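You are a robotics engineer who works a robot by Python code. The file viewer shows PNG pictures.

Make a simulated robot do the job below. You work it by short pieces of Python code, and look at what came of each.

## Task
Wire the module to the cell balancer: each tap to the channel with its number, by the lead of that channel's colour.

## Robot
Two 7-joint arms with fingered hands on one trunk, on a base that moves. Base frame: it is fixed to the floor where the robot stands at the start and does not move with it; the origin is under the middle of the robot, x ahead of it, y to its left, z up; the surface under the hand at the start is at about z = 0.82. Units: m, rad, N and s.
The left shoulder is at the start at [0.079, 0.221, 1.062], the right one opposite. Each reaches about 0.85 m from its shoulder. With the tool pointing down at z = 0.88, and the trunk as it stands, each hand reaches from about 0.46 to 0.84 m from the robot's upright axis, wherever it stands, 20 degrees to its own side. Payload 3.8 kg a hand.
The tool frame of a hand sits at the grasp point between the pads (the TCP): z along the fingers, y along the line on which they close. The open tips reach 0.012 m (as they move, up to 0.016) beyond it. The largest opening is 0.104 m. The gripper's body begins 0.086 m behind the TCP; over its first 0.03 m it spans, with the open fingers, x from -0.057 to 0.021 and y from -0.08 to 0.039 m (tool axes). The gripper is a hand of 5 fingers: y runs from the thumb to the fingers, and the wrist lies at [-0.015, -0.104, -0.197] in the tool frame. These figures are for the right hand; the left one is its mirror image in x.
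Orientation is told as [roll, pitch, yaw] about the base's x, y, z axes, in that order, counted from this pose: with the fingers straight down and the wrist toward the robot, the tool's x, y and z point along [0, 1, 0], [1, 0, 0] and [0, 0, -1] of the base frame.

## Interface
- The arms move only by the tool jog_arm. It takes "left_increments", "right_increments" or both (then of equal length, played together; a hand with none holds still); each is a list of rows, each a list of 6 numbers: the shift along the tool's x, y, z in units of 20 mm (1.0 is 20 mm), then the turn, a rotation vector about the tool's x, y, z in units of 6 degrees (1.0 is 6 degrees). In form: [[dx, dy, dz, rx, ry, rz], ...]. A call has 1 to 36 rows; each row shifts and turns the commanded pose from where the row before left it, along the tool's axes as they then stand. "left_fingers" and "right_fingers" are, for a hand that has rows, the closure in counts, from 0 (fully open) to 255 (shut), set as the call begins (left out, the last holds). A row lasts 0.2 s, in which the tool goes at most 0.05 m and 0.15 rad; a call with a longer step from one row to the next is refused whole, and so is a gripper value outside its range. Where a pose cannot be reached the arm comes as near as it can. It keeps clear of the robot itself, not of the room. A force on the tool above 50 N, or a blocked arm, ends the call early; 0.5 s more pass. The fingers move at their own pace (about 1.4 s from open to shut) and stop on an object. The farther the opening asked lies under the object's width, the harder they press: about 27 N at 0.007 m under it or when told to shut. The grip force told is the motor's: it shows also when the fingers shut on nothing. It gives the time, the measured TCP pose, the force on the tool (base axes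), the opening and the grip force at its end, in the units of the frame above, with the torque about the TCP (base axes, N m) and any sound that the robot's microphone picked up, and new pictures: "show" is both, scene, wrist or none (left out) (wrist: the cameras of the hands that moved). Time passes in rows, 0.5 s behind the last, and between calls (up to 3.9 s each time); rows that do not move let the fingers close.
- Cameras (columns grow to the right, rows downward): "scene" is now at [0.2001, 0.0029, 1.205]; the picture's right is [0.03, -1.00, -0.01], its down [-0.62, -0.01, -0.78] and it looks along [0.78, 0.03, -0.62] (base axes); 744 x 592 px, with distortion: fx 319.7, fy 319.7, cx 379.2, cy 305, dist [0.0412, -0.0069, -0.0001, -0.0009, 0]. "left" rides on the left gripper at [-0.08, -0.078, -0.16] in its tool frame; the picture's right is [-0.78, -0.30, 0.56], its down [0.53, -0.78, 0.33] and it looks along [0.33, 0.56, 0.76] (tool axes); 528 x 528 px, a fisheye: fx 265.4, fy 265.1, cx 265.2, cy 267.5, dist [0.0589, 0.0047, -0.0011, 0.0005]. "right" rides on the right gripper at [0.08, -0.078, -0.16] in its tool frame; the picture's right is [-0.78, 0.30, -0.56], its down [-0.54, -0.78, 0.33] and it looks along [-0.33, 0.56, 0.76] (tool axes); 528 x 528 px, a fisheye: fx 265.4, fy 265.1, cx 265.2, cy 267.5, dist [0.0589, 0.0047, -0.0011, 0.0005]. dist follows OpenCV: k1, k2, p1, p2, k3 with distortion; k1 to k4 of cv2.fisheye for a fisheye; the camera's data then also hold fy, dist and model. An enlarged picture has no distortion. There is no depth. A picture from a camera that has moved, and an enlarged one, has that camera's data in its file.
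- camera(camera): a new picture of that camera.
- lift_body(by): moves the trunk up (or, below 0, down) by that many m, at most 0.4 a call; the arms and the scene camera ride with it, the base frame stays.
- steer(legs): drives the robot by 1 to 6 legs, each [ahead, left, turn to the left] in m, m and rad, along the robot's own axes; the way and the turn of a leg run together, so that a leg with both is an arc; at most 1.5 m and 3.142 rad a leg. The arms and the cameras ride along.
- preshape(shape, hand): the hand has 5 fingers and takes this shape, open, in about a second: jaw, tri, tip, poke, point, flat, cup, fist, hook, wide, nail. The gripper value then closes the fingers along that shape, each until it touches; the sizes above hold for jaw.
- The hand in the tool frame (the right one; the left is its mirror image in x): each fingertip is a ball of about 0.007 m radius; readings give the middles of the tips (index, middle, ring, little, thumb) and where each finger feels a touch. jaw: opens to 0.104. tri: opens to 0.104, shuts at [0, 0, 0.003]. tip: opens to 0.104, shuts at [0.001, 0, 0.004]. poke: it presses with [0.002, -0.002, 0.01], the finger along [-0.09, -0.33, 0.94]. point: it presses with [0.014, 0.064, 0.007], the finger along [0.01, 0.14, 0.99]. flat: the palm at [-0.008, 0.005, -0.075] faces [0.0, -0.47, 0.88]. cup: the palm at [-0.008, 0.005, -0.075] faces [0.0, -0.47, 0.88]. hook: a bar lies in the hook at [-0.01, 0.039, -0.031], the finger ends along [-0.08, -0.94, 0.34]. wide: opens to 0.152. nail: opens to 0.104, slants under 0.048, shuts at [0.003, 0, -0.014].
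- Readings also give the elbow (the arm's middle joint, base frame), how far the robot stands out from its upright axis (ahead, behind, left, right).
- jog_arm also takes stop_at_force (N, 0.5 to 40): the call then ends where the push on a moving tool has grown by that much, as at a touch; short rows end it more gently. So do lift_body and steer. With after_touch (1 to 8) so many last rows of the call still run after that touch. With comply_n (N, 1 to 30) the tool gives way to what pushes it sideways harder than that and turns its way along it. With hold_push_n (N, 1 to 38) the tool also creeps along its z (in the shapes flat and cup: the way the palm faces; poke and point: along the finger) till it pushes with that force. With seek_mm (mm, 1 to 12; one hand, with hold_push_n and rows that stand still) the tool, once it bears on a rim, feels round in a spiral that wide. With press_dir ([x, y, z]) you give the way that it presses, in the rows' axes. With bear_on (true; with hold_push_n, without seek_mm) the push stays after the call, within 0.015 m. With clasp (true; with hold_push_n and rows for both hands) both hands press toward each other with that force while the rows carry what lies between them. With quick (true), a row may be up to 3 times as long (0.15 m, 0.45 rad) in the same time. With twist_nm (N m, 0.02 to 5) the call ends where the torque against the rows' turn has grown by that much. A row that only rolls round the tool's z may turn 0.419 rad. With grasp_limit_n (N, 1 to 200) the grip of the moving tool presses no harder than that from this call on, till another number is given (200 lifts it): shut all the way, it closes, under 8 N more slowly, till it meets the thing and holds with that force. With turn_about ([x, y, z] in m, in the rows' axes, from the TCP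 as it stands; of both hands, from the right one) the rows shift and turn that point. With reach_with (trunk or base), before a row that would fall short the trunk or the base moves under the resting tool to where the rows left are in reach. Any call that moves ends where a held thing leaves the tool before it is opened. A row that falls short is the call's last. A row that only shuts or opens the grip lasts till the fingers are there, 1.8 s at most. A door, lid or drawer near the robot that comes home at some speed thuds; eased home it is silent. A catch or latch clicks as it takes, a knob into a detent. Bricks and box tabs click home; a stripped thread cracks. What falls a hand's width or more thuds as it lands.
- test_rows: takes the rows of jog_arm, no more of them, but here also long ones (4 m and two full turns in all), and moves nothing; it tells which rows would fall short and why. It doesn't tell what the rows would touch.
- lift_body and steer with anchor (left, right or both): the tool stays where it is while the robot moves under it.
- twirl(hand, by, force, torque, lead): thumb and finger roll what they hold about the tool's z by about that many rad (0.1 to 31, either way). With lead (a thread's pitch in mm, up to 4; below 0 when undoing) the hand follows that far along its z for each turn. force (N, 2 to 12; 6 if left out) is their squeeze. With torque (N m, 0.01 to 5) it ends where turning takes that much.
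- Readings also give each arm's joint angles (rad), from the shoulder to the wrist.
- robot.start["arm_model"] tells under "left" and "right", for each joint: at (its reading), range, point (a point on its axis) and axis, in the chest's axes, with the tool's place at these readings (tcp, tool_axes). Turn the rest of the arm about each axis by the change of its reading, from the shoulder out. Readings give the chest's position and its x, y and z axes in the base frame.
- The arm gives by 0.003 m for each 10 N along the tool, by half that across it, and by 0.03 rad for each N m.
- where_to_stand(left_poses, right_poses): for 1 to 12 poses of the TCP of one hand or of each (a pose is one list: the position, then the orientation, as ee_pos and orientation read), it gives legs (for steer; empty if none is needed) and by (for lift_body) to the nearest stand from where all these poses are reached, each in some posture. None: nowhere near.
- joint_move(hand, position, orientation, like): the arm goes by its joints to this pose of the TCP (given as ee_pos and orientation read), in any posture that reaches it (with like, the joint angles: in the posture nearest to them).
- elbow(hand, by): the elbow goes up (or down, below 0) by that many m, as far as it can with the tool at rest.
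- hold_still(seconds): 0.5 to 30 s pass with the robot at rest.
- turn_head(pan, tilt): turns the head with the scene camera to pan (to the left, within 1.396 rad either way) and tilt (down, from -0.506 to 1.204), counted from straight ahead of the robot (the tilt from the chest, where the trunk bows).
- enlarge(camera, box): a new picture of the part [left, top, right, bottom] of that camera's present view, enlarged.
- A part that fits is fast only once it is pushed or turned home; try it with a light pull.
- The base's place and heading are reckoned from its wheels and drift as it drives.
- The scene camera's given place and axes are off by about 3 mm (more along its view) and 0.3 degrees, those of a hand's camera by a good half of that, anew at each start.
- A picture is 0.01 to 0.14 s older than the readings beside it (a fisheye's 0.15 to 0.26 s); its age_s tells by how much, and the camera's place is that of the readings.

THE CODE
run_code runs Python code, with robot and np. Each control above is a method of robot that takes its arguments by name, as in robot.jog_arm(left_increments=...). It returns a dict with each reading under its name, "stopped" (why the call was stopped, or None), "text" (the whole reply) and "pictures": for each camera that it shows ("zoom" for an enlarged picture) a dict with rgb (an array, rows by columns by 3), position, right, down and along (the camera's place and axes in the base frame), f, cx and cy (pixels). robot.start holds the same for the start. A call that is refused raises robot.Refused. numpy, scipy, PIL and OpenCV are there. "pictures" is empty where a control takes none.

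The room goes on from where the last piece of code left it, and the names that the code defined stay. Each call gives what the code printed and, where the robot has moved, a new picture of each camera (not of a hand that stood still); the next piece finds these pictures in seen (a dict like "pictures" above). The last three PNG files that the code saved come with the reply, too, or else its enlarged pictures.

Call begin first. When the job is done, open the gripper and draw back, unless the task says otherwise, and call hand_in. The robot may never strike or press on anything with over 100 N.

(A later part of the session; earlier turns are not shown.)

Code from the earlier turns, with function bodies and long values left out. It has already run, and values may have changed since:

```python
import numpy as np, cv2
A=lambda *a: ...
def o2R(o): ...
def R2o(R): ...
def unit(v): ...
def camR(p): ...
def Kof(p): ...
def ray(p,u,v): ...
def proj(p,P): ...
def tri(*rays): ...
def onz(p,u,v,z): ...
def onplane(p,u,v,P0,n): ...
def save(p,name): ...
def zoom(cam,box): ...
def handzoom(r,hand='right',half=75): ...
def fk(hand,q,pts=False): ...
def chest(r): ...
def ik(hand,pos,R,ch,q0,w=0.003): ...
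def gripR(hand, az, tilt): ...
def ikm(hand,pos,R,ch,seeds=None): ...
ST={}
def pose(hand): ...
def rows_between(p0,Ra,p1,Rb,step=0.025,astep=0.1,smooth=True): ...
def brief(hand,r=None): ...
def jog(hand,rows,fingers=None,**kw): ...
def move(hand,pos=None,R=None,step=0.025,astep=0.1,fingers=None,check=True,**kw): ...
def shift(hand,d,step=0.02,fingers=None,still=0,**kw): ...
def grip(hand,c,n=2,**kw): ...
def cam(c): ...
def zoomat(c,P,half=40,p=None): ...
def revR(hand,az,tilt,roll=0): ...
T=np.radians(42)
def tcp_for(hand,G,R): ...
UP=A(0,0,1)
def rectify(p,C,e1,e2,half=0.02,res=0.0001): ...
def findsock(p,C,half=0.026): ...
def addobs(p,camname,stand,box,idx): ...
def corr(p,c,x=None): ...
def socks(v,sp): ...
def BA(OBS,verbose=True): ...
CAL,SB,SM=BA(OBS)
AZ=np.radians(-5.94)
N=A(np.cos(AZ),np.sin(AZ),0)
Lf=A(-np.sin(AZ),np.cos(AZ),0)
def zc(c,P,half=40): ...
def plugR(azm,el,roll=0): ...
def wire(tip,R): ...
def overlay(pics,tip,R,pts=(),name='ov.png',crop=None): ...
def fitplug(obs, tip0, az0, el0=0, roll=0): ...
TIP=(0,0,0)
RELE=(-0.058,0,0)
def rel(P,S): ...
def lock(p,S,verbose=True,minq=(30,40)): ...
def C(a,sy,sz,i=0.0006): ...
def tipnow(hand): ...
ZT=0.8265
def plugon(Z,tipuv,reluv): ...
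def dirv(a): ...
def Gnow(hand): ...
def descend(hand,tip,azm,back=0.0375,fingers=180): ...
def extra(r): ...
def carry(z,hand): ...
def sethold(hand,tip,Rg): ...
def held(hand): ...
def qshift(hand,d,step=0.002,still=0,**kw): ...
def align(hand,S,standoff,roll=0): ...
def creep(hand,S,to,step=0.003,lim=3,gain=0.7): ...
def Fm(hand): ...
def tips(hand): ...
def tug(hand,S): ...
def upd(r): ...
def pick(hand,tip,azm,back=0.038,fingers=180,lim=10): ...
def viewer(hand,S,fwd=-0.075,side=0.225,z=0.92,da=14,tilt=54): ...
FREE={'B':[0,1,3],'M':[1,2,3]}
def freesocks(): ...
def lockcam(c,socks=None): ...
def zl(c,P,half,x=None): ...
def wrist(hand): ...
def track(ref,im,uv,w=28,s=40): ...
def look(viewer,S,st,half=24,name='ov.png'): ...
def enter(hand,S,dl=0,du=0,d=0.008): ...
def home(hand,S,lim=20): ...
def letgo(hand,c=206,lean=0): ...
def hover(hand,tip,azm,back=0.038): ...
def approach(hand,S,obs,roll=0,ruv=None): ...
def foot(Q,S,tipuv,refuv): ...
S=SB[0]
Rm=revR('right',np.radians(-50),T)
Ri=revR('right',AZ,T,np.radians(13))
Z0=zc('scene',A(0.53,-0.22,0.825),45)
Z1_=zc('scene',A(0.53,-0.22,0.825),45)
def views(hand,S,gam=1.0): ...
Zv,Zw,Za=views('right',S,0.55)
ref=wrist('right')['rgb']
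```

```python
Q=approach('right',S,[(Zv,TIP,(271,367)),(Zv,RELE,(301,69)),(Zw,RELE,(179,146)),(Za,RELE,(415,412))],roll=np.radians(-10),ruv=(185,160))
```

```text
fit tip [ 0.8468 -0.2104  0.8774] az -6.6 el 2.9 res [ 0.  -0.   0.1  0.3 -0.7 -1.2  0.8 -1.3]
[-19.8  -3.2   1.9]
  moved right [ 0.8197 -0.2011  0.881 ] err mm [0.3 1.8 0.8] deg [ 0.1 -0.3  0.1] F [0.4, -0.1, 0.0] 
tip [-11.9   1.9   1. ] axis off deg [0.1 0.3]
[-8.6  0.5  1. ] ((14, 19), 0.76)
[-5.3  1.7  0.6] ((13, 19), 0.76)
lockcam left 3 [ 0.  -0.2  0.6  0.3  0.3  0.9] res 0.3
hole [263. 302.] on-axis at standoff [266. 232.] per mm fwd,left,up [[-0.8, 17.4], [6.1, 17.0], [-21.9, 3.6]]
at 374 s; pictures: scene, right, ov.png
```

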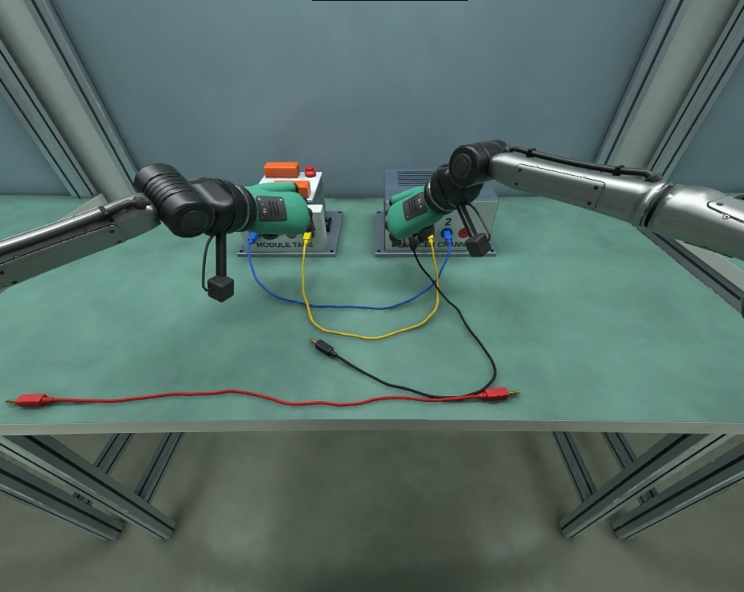

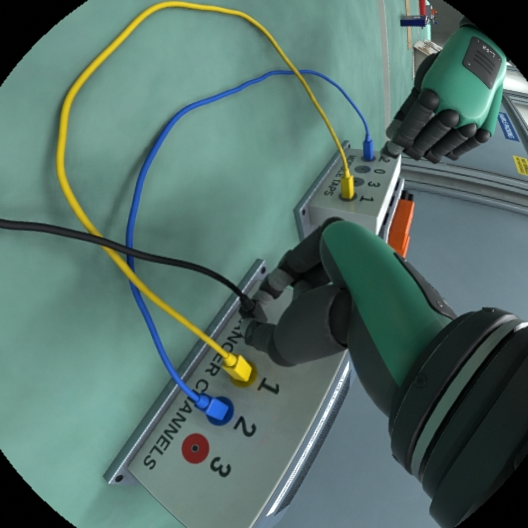

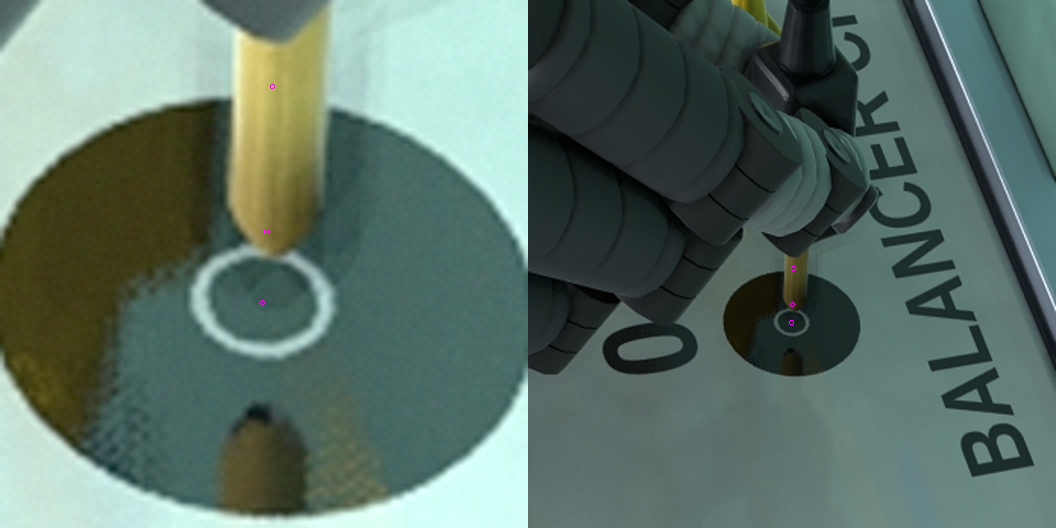

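```python
st,lu=foot(Q,S,(273,252),(261,412))
qshift('right',N*(st-0.002)-0.85*(Lf*lu[0]+UP*lu[1]),step=0.001,stop_at_force=2.5,still=2); print(rel(held('right')[0],S),track(ref,wrist('right')['rgb'],(185,160)))
Q=look('left',S,0.002)
```

```text
standoff 4.6 left,up [1.72 0.19]
[-3.1 -1.1  0.1] ((13, 19), 0.77)
lockcam left 4 [-0.2 -0.4  0.6 -0.4  0.6  1.6] res 1.1
hole [264. 302.] on-axis at standoff [266. 267.] per mm fwd,left,up [[-0.8, 17.4], [6.1, 17.0], [-21.9, 3.6]]
at 375 s; pictures: scene, ov.png
```

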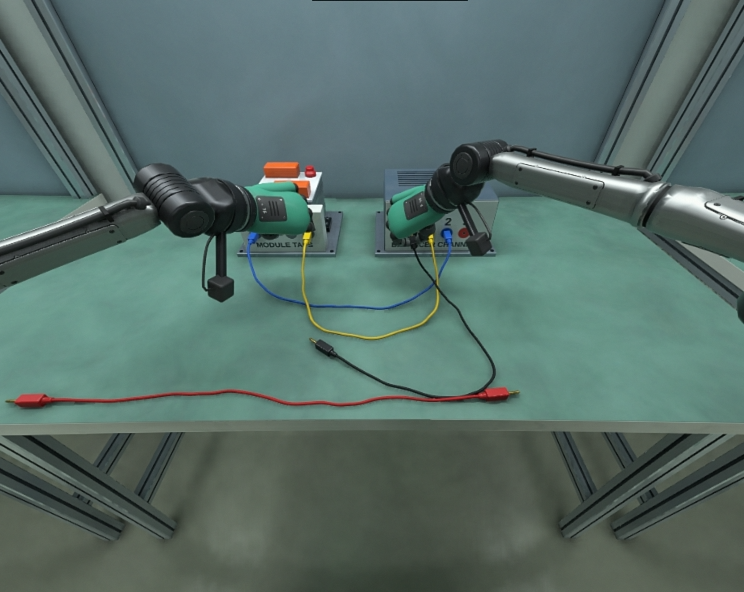

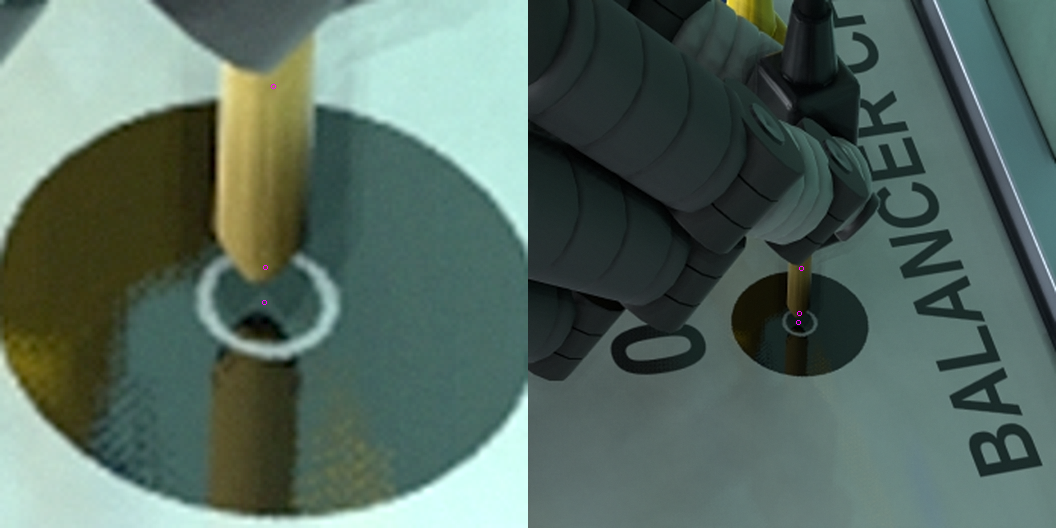

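```python
enter('right',S,0.0002,-0.0003,d=0.007)
Q=look('left',S,0.0)
```

```text
[3.5 0.6 0.5] [-1.1 -0.3 -0.1] ([0.0012, 0.0107, 0.0038], [0.0016, -0.0116, 0.0029], 8.5)
lockcam left 4 [-0.2 -0.6  0.7 -0.3  0.6  1.7] res 1.2
hole [263. 299.] on-axis at standoff [263. 299.] per mm fwd,left,up [[-0.8, 17.4], [6.1, 17.0], [-21.9, 3.6]]
at 378 s; pictures: scene, right, ov.png
```

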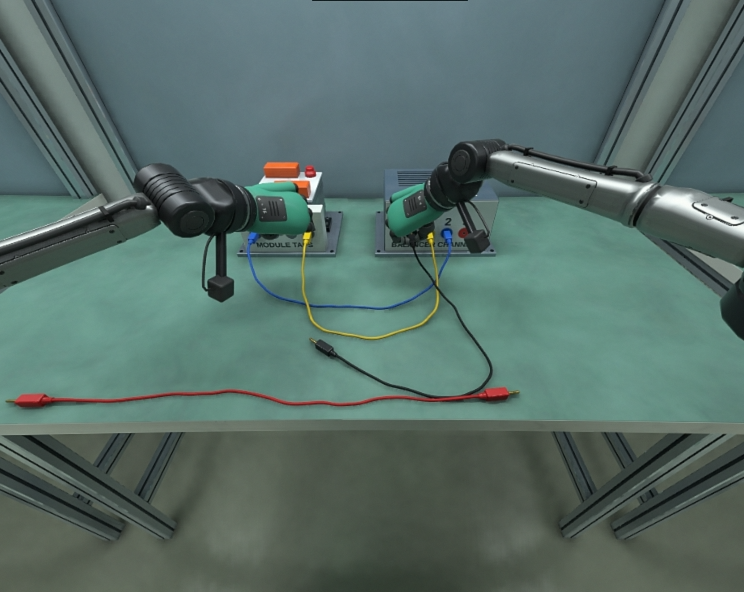

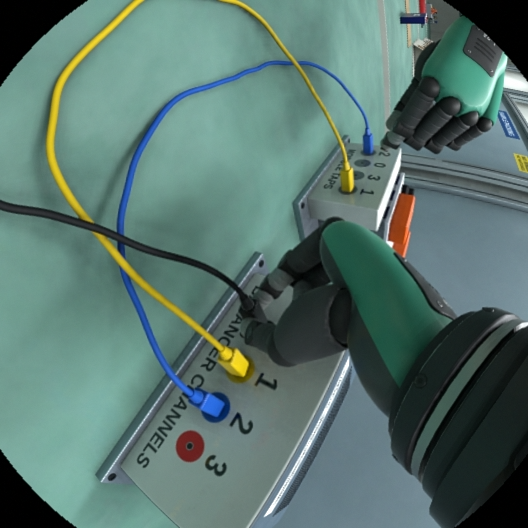

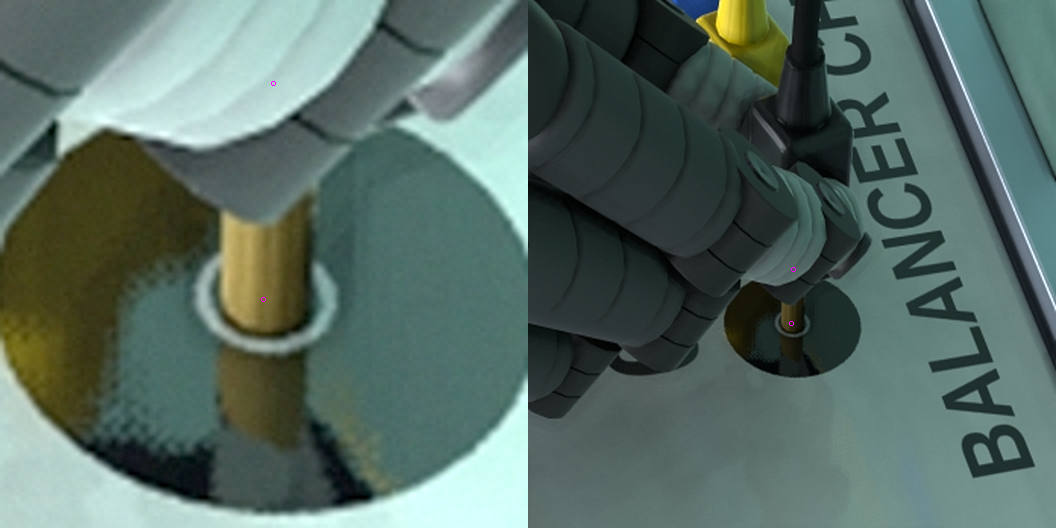

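```python
ok=home('right',S); print(ok)
if ok:
    tug('right',S); letgo('right',206,0.2)
    FREE['B']=[3]
    Zv=zl('left',S-N*0.015,26); Za=zl('scene',S-N*0.015,25)
    overlay([Zv,Za],S+N*0.018,plugR(AZ,0,np.radians(-12)))
```

```text
[9.  0.4 1.2] [-2.6 -0.5  0.2] ([0.0024, 0.0109, 0.0043], [0.0007, -0.0109, 0.0027], 20.3) [0, 4]
[13.1  0.6  0.3] [-4.6 -1.   1. ] ([0.0024, 0.0109, 0.0043], [0.0007, -0.0109, 0.0027], 19.9) [0, 4]
[14.1  0.8  1. ] [-6.9 -0.6  0.8] ([0.0016, 0.01, 0.0047], [0.0023, -0.0106, 0.0033], 19.8) [0, 4]
[14.6  0.6  1. ] [-9.2 -0.5  1.1] ([0.0016, 0.01, 0.0047], [0.0023, -0.0106, 0.0033], 20.3) [0, 4]
[16.5  1.4  1.4] [-10.5  -0.9   1.2] ([0.0017, 0.0103, 0.0034], [0.0023, -0.0106, 0.0033], 19.8) [0, 4]
  >> heard: snap
[19.4  1.1  0.9] [-7.6 -0.3  0. ] ([0.0017, 0.0103, 0.0034], [0.0023, -0.0106, 0.0033], 20.1) [0, 4]
[19.5  1.1 -1.2] [-11.5  -0.8  -0.8] ([0.0017, 0.0103, 0.0034], [0.0023, -0.0106, 0.0033], 20.3) [0, 4]
True
pull [19.2 -0.2  0.8] [2.9 0.2 0.5]
reseat [18.5  0.9  0.1] [-4.1  0.2  0.3]
open 0.0194 ([-0.0005, 0.0178, 0.0028], [0.0009, -0.0177, 0.0029], 0.0) [-0.6 -0.2 -0. ] None
[0.2, -0.8, 0.0] None
lockcam left 3 [-0.2 -0.3  0.7  0.5  0.1  1.7] res 0.2
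lockcam scene 1 [-0.   0.   0.  -0.1 -0.1  0. ] res 0.0
at 406 s; pictures: scene, right, ov.png
```

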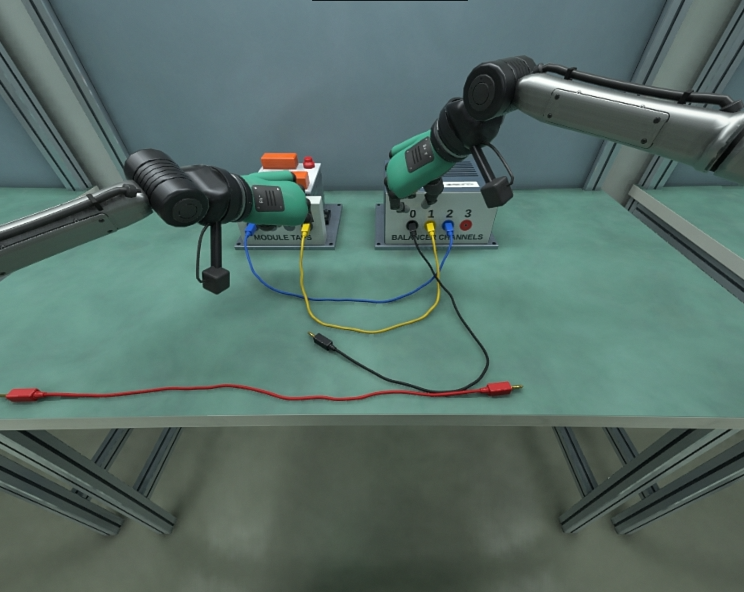

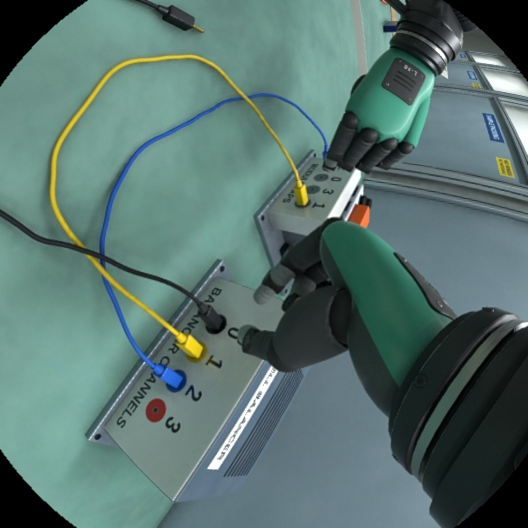

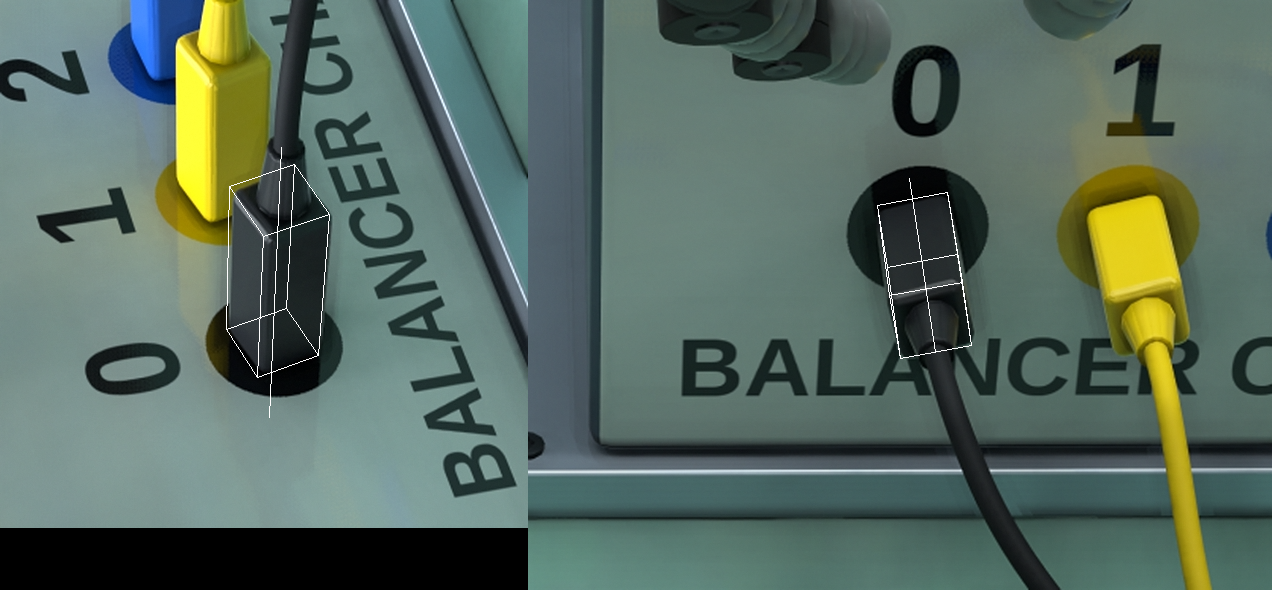

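```python
p=corr(seen['scene'],'scene'); P=onz(p,323,342,ZT); print(P)
Za=zl('scene',P,30); save((255*(Za['rgb']/255.)**0.7).astype(np.uint8),'a.png')
```

```text
[ 0.6188 -0.0311  0.8265]
lockcam scene 1 [-0.   0.   0.  -0.1 -0.1  0. ] res 0.0
at 406 s; pictures: a.png
```

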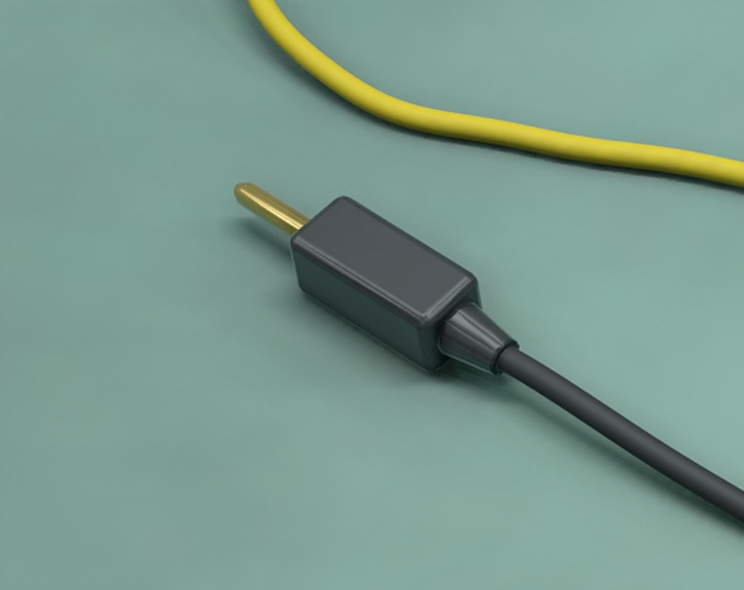

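```python
tip,azm=plugon(Za,(237,187),(506,358))
G=tip-dirv(azm)*0.038; side=np.cross(UP,dirv(azm))
for uv in [(400,112),(480,130),(560,145),(640,155),(720,170)]:
    d=onz(Za,*uv,0.823)-G; print(round(d@dirv(azm)*1000),round(d@side*1000))
Rp=revR('left',azm,T)
q,e,mg,el=ik('left',tcp_for('left',G,Rp),Rp,chest(ST),np.array(ST['left_joint angles'])); print(q,e,mg,el)
move('left',[0.75,0.02,0.97],revR('left',np.radians(20),T),fingers=180)
Zw,Za2=hover('left',tip,azm); print(ST['left_joint angles'])
```

```text
plug tip [ 0.6418 -0.007   0.8265] az 47.1 len 58.1
32 -30
18 -35
5 -40
-6 -46
-19 -51
[ 1.6462  0.646  -1.6666  2.1941  0.4147 -1.5843  0.6986] 3.421358133762266e-05 0.31916993263187443 [0.4595 0.274  1.0189]
  moved left [0.7495 0.0202 0.9692] err mm [-0.5  0.2 -0.8] deg [ 0.4 -0.3  0.1] F [0.7, 1.0, 0.0] 
  moved left [ 0.6153 -0.0371  0.9187] err mm [ 0.8 -0.7 -0.7] deg [-0.4  0.4 -0.1] F [-0.6, 0.3, -0.8] 
  moved left [ 0.6145 -0.0345  0.8606] err mm [0.  1.9 1.2] deg [ 0.2 -0.2  0. ] F [-0.5, 0.1, -0.4] 
[1.569, 0.653, -1.492, 2.22, 0.429, -1.663, 0.574]
at 411 s; pictures: scene, left, ov.png
```

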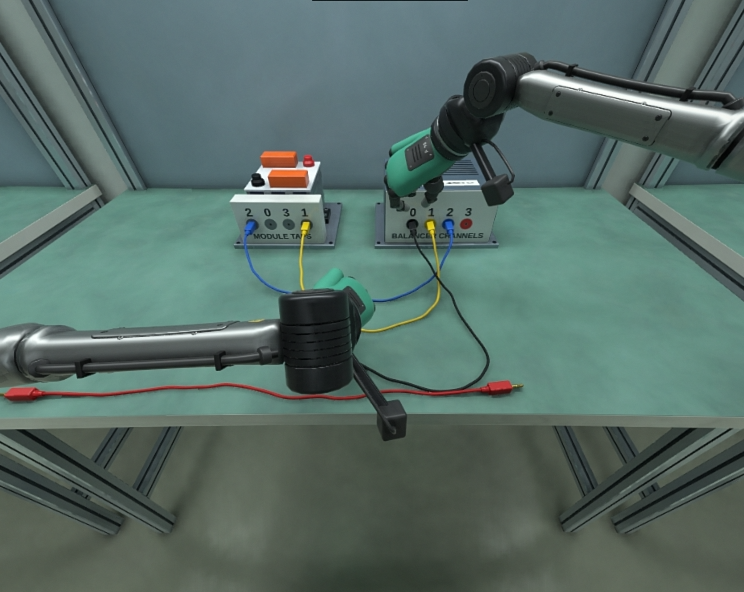

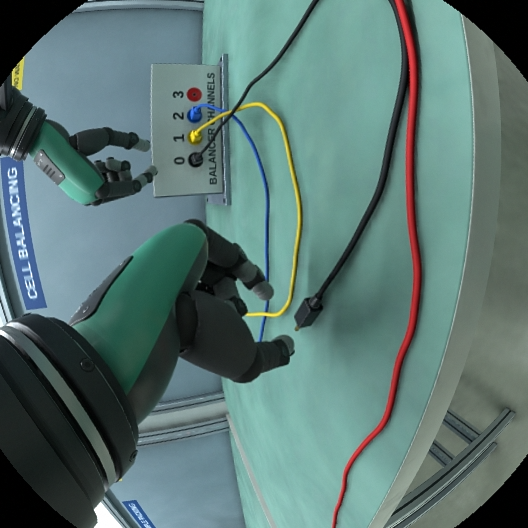

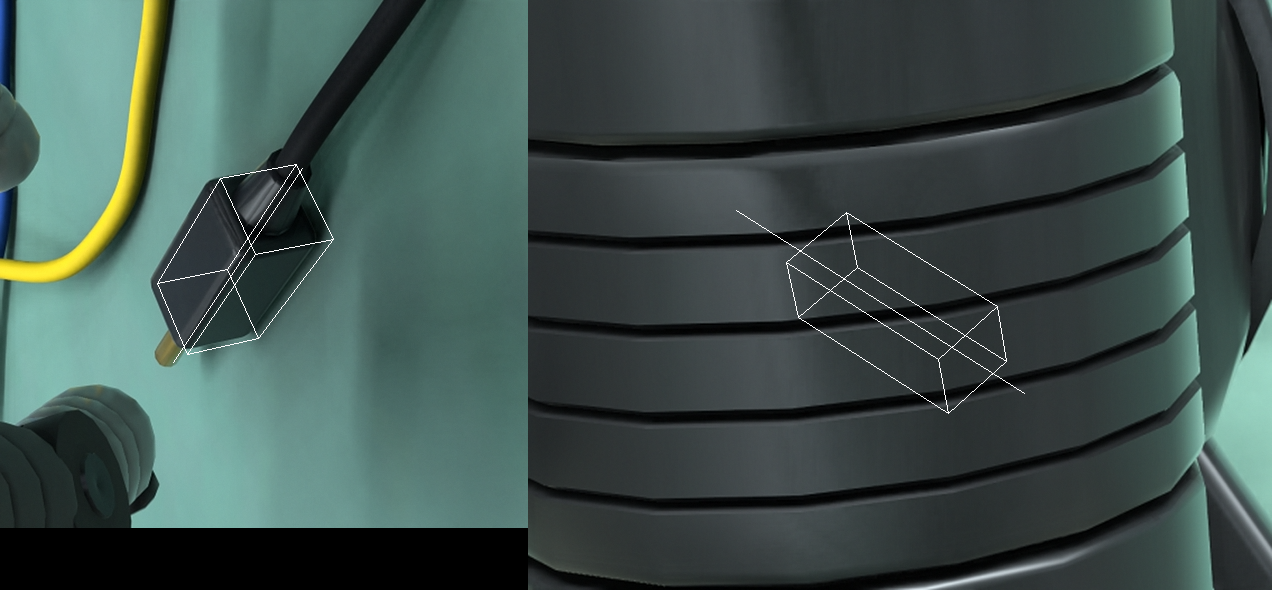

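```python
Zw,Zside=pick('left',tip,azm,lim=10)
jog('left',[[0]*6]*2,255,grasp_limit_n=18); print(tips('left'))
```

```text
moved left [ 0.6146 -0.0378  0.8426] err mm [ 0.1 -1.4 -0.8] deg [-0.2 -0.1 -0.1] F [0.1, 0.6, -0.2] 
left pos [0.6148, -0.0361, 0.8386] o [0.732, -0.005, -0.752] F [0.0, 0.0, 0.2] T [-0.01, -0.01, 0.0] open 0.0306 grip 0.0 stop None
  >> stopped in row 6 (left hand): the force on the tool changed by as much as was asked; the commanded pose now lies on the row's line, as far along as the tool got | STOP stopped in row 6 (left hand): the force on the tool changed by as much as was asked; the commanded pose now lies on the row's line, as far along as the tool got
left pos [0.6153, -0.0374, 0.8303] o [0.733, -0.006, -0.751] F [-0.5, -0.2, 1.8] T [-0.01, -0.02, 0.01] open 0.0307 grip 0.0 stop stopped in row 6 (left hand): the force on the tool changed by as much as was asked; the commanded pose now lies on the row's line, as far along as the tool got
G off: along -0.2 left -1.3 z 0.8273569985178723
grip ([-0.0015, 0.0102, 0.0037], [0.0002, -0.0144, 0.0027], 4.5) 0.0099 [0.1 0.2 0.4]
lifted ([-0.0015, 0.0102, 0.0037], [-0.0008, -0.0133, 0.0014], 4.1) 0.0117 [-0.1 -0.2  0.4]
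([-0.0015, 0.0102, 0.0037], [-0.0014, -0.0129, 0.0019], 8.6)
at 421 s; pictures: scene, left, a.png, b.png
```

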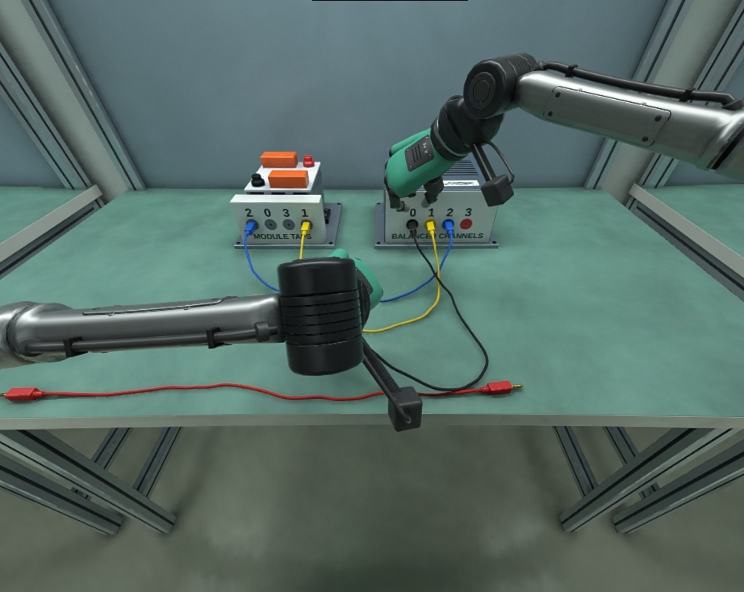

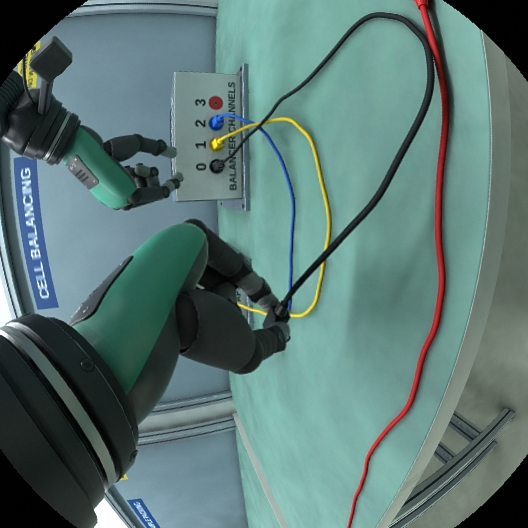

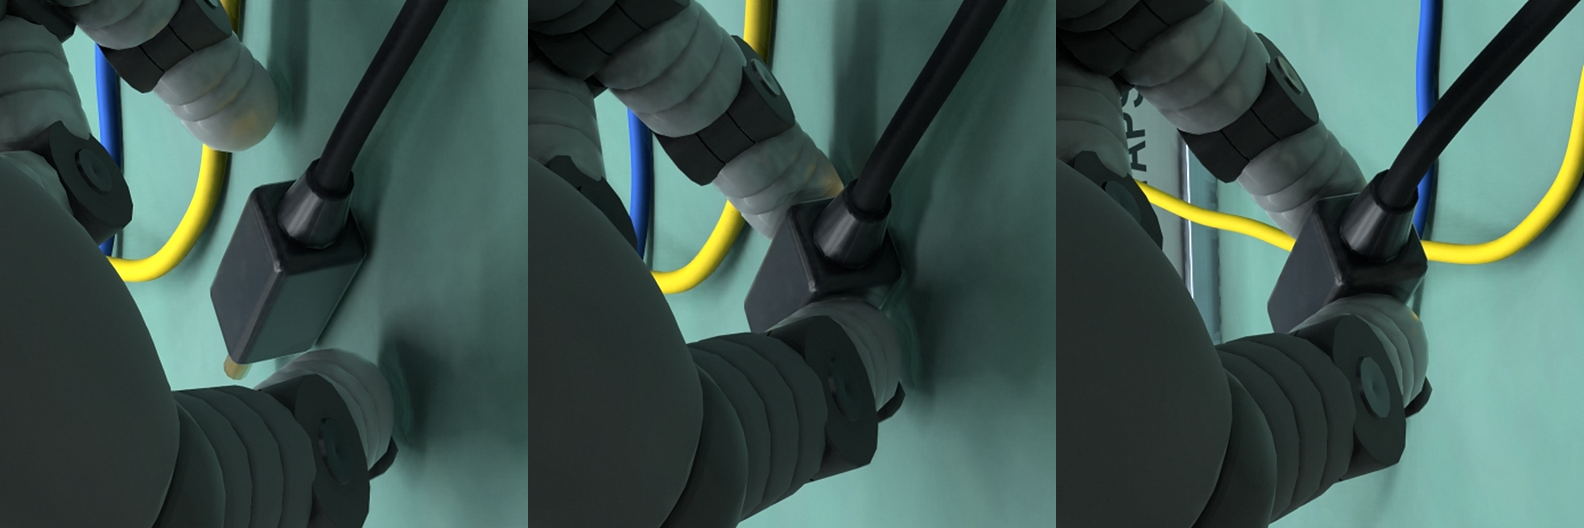

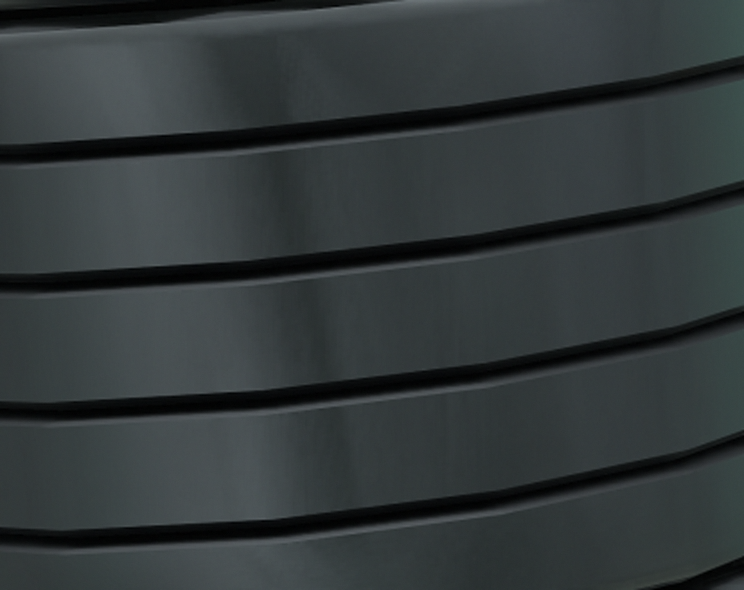

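```python
S=SM[1]
Rm=revR('left',np.radians(25),T)
move('left',tcp_for('left',A(0.70,0.02,0.93),Rm),Rm,step=0.012,astep=0.07); print(tips('left'))
save(cam('scene'),'a.png')
Ri=revR('left',AZ,T,np.radians(12))
move('left',tcp_for('left',S-N*0.062+UP*0.04,Ri),Ri,step=0.012,astep=0.07); print(tips('left'))
viewer('right',S,z=0.925)
move('left',tcp_for('left',S-N*0.057+UP*0.003,Ri),Ri,step=0.008,stop_at_force=4); print(tips('left'))
upd(robot.hold_still(seconds=2))
Zv,Zw,Za=views('left',S,0.6); ref=wrist('left')['rgb']
```

```text
moved left [0.6979 0.0196 0.9331] err mm [-0.2  0.5  0.2] deg [-0.  -0.1  0.2] F [-0.7, -0.1, -0.3] 
([-0.0015, 0.0102, 0.0037], [-0.0014, -0.0129, 0.0019], 7.9)
  moved left [0.8319 0.0787 0.9178] err mm [-0.9 -0.4 -0.3] deg [0.2 0.2 0.1] F [-0.3, -0.4, -0.1] 
([-0.0002, 0.0089, 0.0045], [-0.0008, -0.0146, 0.0024], 7.7)
  moved right [ 0.7971 -0.144   0.9237] err mm [-1.6 -1.1 -1.3] deg [-0.1 -0.1  0.2] F [1.0, 0.1, -0.1] 
  moved left [0.8389 0.0792 0.8824] err mm [1.1 0.6 1.3] deg [0.1 0.  0. ] F [-0.6, -0.2, -0.7] 
([-0.001, 0.01, 0.004], [-0.0006, -0.0134, 0.002], 8.6)
lockcam right 3 [-0.6 -0.4  0.2  1.4 -0.9  0.7] res 0.3
lockcam left 1 [ 0.3  0.2 -0.  -0.3  0.6 -0.1] res 0.1
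lockcam scene 2 [-0.  -0.   0.2 -0.  -0.3  0.3] res 0.1
at 435 s; pictures: scene, right, left, v.png, w.png, s.png
```

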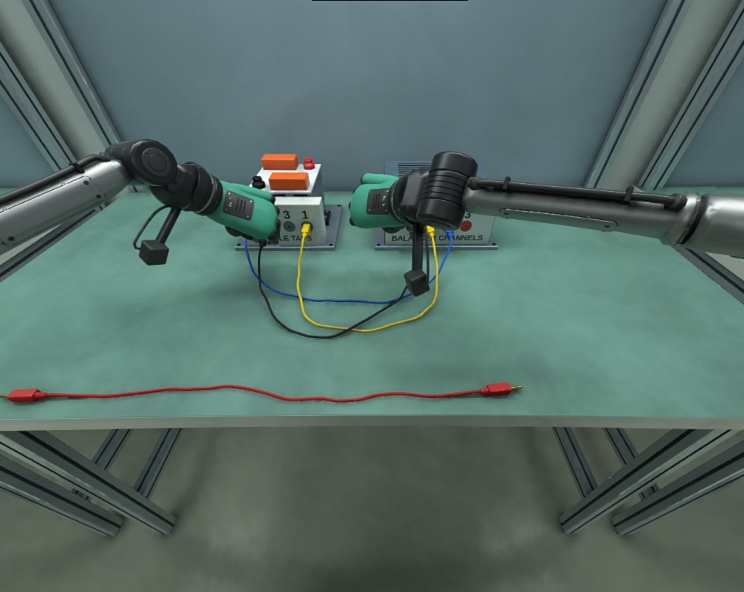

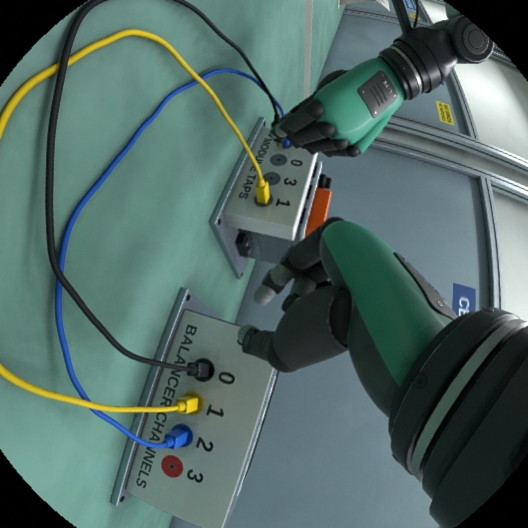

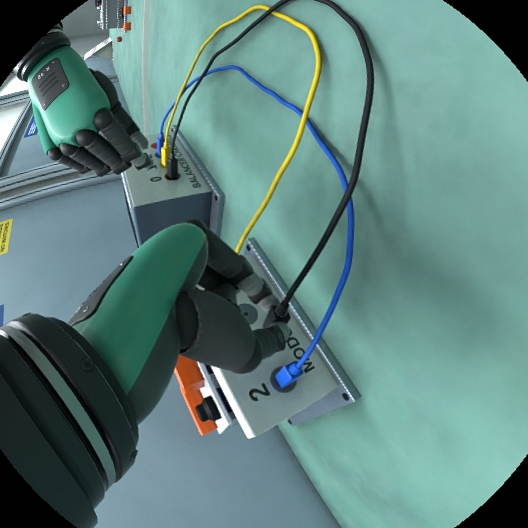

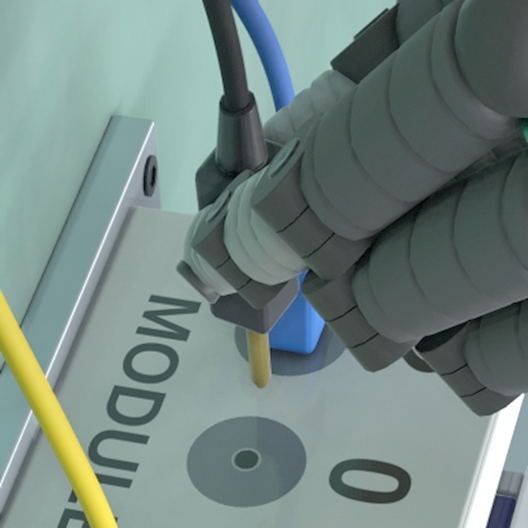

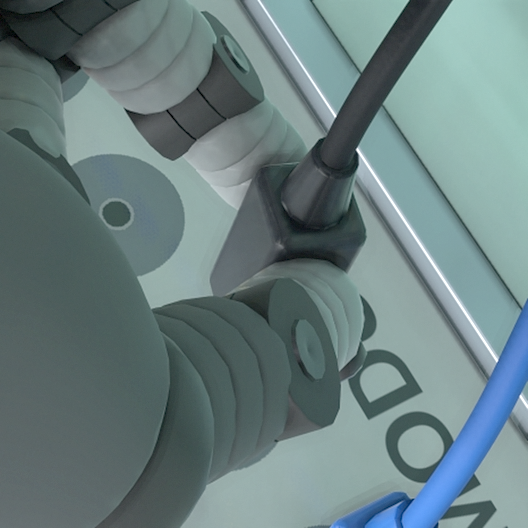

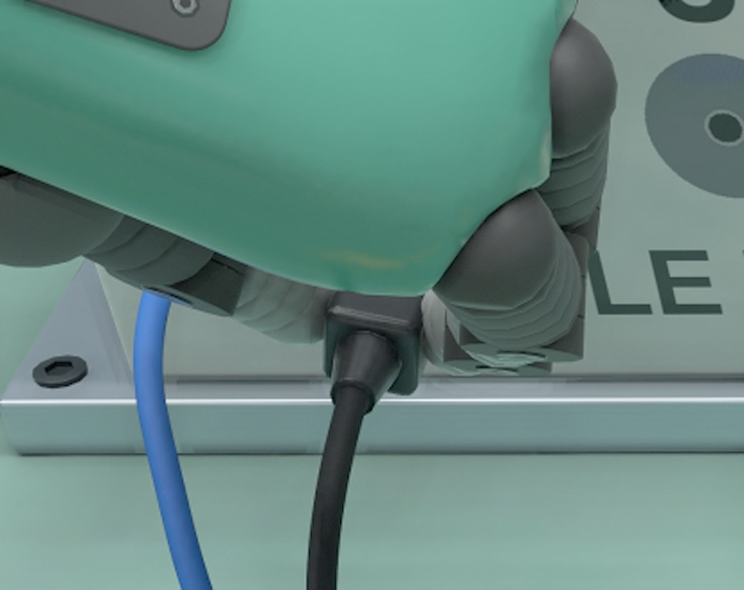

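```python
Q=approach('left',S,[(Zv,TIP,(262,387)),(Zv,RELE,(237,103)),(Zw,RELE,(336,157)),(Za,RELE,(353,397))],roll=np.radians(10),ruv=(332,170))
```

```text
fit tip [0.8793 0.0764 0.8785] az -4.2 el 2.7 res [-0.   0.  -0.4 -0.3 -0.4  0.3  0.1  0.1]
[-17.5   1.5   3.2]
  moved left [0.8428 0.0776 0.8802] err mm [-2.  -0.8 -0.4] deg [-0.5 -0.1 -0. ] F [-0.3, 0.0, 0.2] 
tip [-13.8  -1.1  -0.3] axis off deg [-0.   0.2]
[-9.2 -1.7 -0.4] ((1, -1), 0.96)
[-4.7 -2.2  0.5] ((0, -1), 0.96)
lockcam right 3 [-0.5 -0.4  0.1  1.4 -0.8  0.5] res 0.3
hole [267. 302.] on-axis at standoff [265. 232.] per mm fwd,left,up [[0.6, 17.3], [6.0, -16.7], [21.6, 3.7]]
at 438 s; pictures: scene, left, ov.png
```

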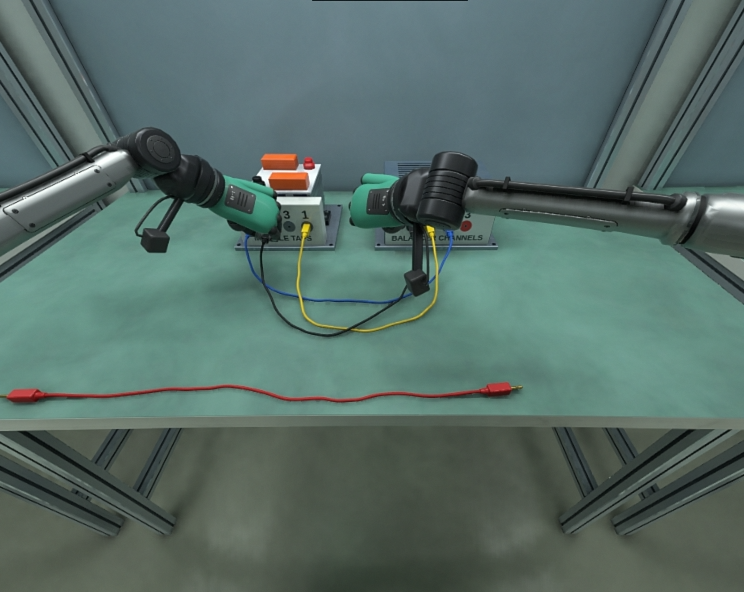

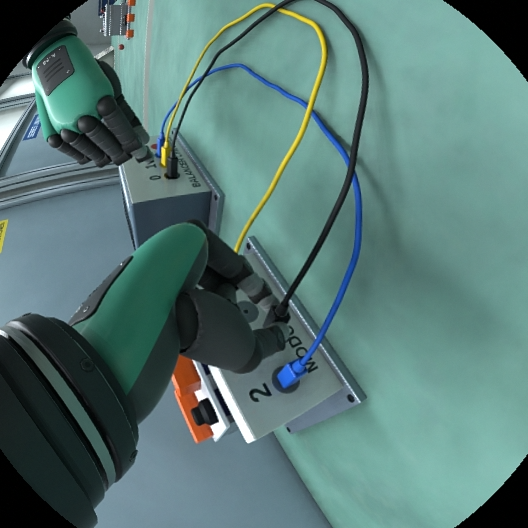

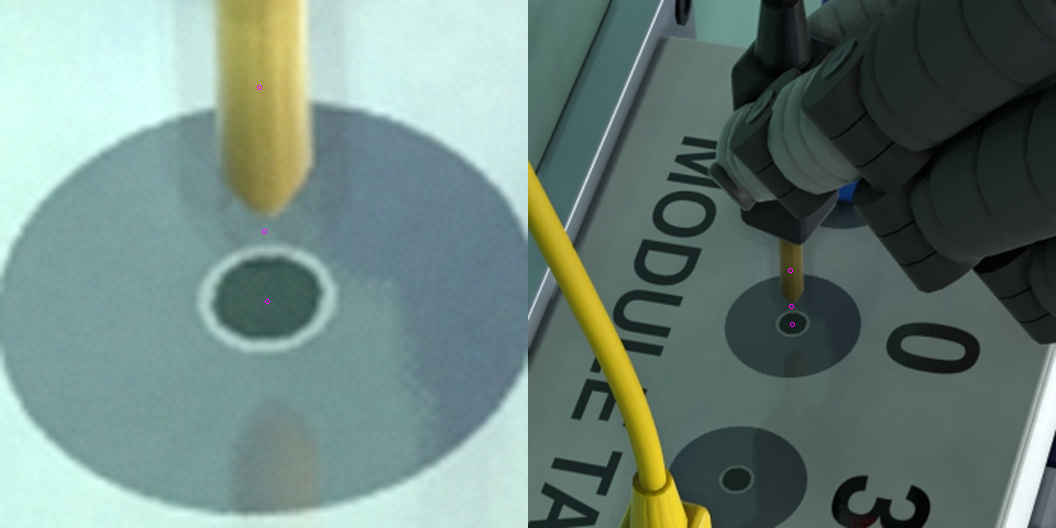

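```python
st,lu=foot(Q,S,(267,212),(274,401))
qshift('left',N*(st-0.0023)-0.85*(Lf*lu[0]+UP*lu[1]),step=0.001,stop_at_force=2.5,still=2); print(rel(held('left')[0],S),track(ref,wrist('left')['rgb'],(332,170)))
Q=look('right',S,0.002)
```

```text
standoff 5.5 left,up [-0.25  0.22]
[-0.9 -1.3 -0.4] ((4, 6), 0.94)
lockcam right 3 [-0.6 -0.4  0.2  1.4 -1.   0.7] res 0.3
hole [265. 300.] on-axis at standoff [264. 265.] per mm fwd,left,up [[0.6, 17.3], [6.0, -16.7], [21.6, 3.7]]
at 440 s; pictures: scene, left, ov.png
```

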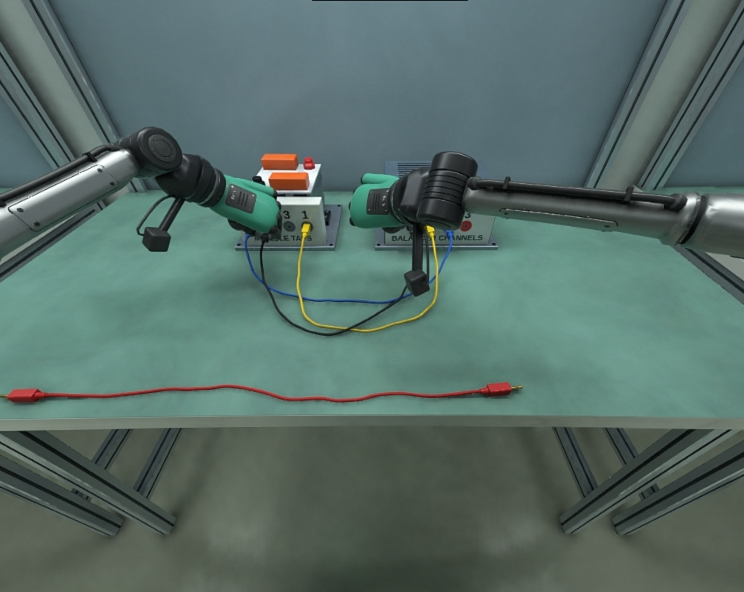

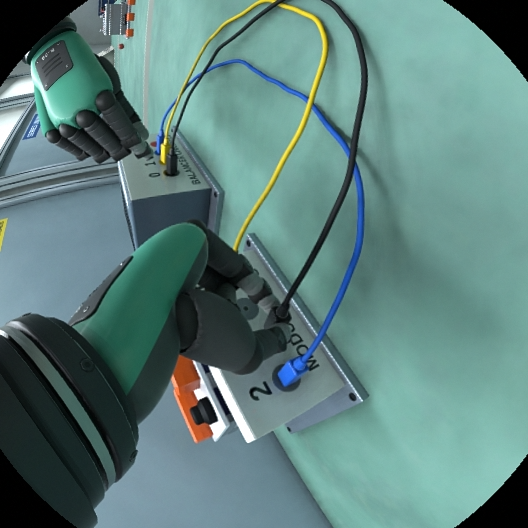

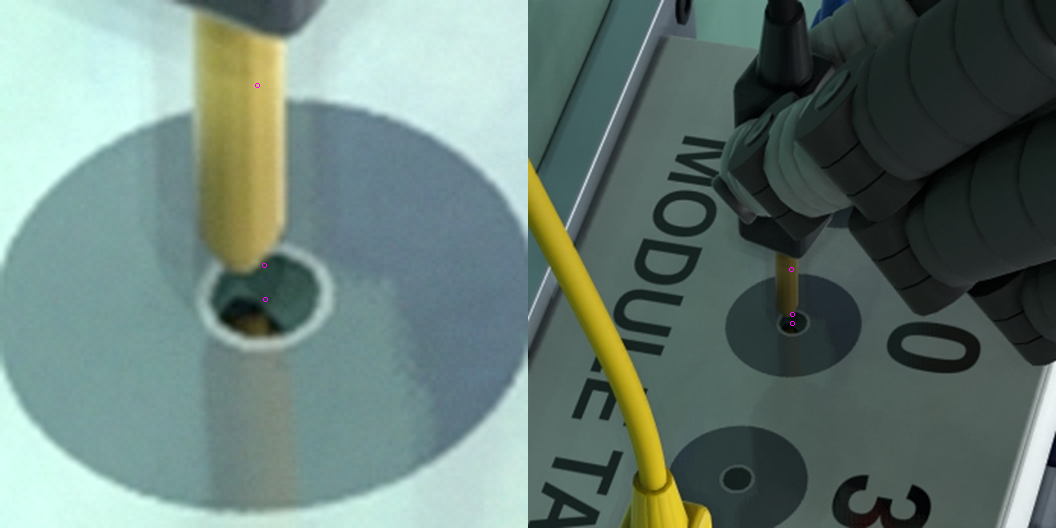

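```python
st,lu=foot(Q,S,(243,268),(245,305))
qshift('left',-0.9*(Lf*lu[0]+UP*lu[1]),step=0.001,still=2); print(rel(held('left')[0],S),track(ref,wrist('left')['rgb'],(332,170)))
Q=look('right',S,0.001)
```

```text
standoff 1.1 left,up [ 0.55 -1.15]
[-0.8 -1.2  1.6] ((0, 1), 0.96)
lockcam right 3 [-0.7 -0.4  0.4  1.5 -1.1  0.7] res 0.4
hole [266. 302.] on-axis at standoff [265. 284.] per mm fwd,left,up [[0.6, 17.3], [6.0, -16.7], [21.6, 3.7]]
at 441 s; pictures: scene, ov.png
```

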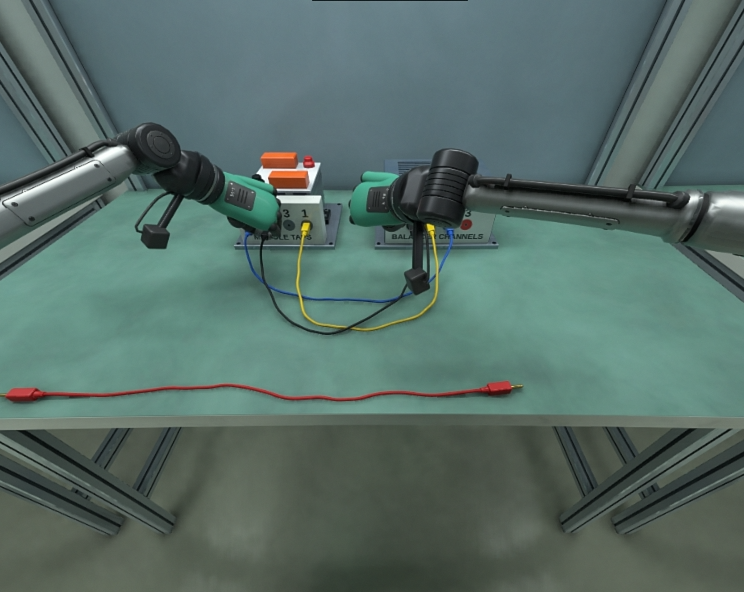

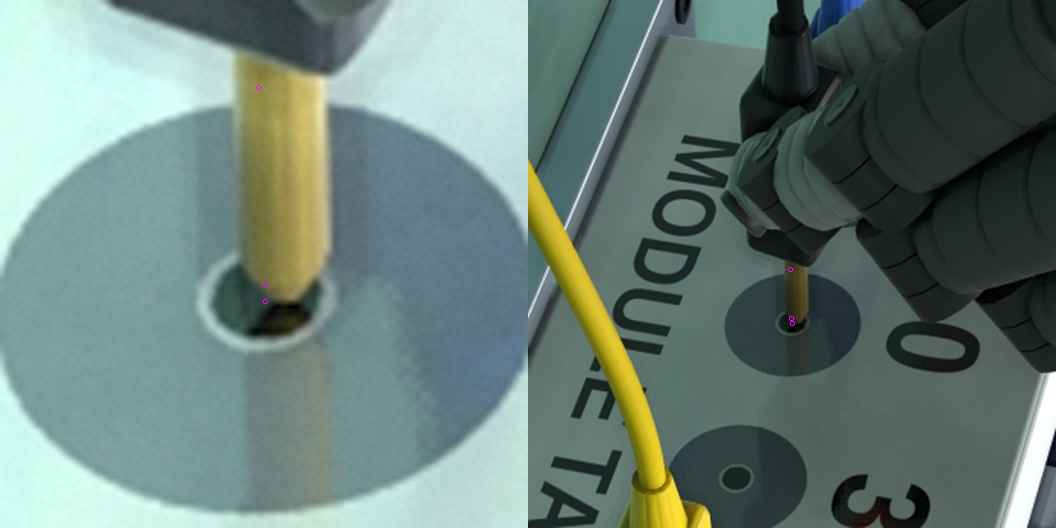

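```python
enter('left',S,0.0,-0.0006,d=0.006)
Q=look('right',S,0.0)
```

```text
[ 6.2 -1.8 -0.9] [-0.9  0.2  0.1] ([-0.0012, 0.0086, 0.0049], [-0.0008, -0.0138, 0.0031], 7.9)
lockcam right 2 [-0.6 -0.4  0.3  1.2 -1.1  0.6] res 0.1
hole [267. 302.] on-axis at standoff [267. 302.] per mm fwd,left,up [[0.6, 17.3], [6.0, -16.7], [21.6, 3.7]]
at 443 s; pictures: scene, left, ov.png
```

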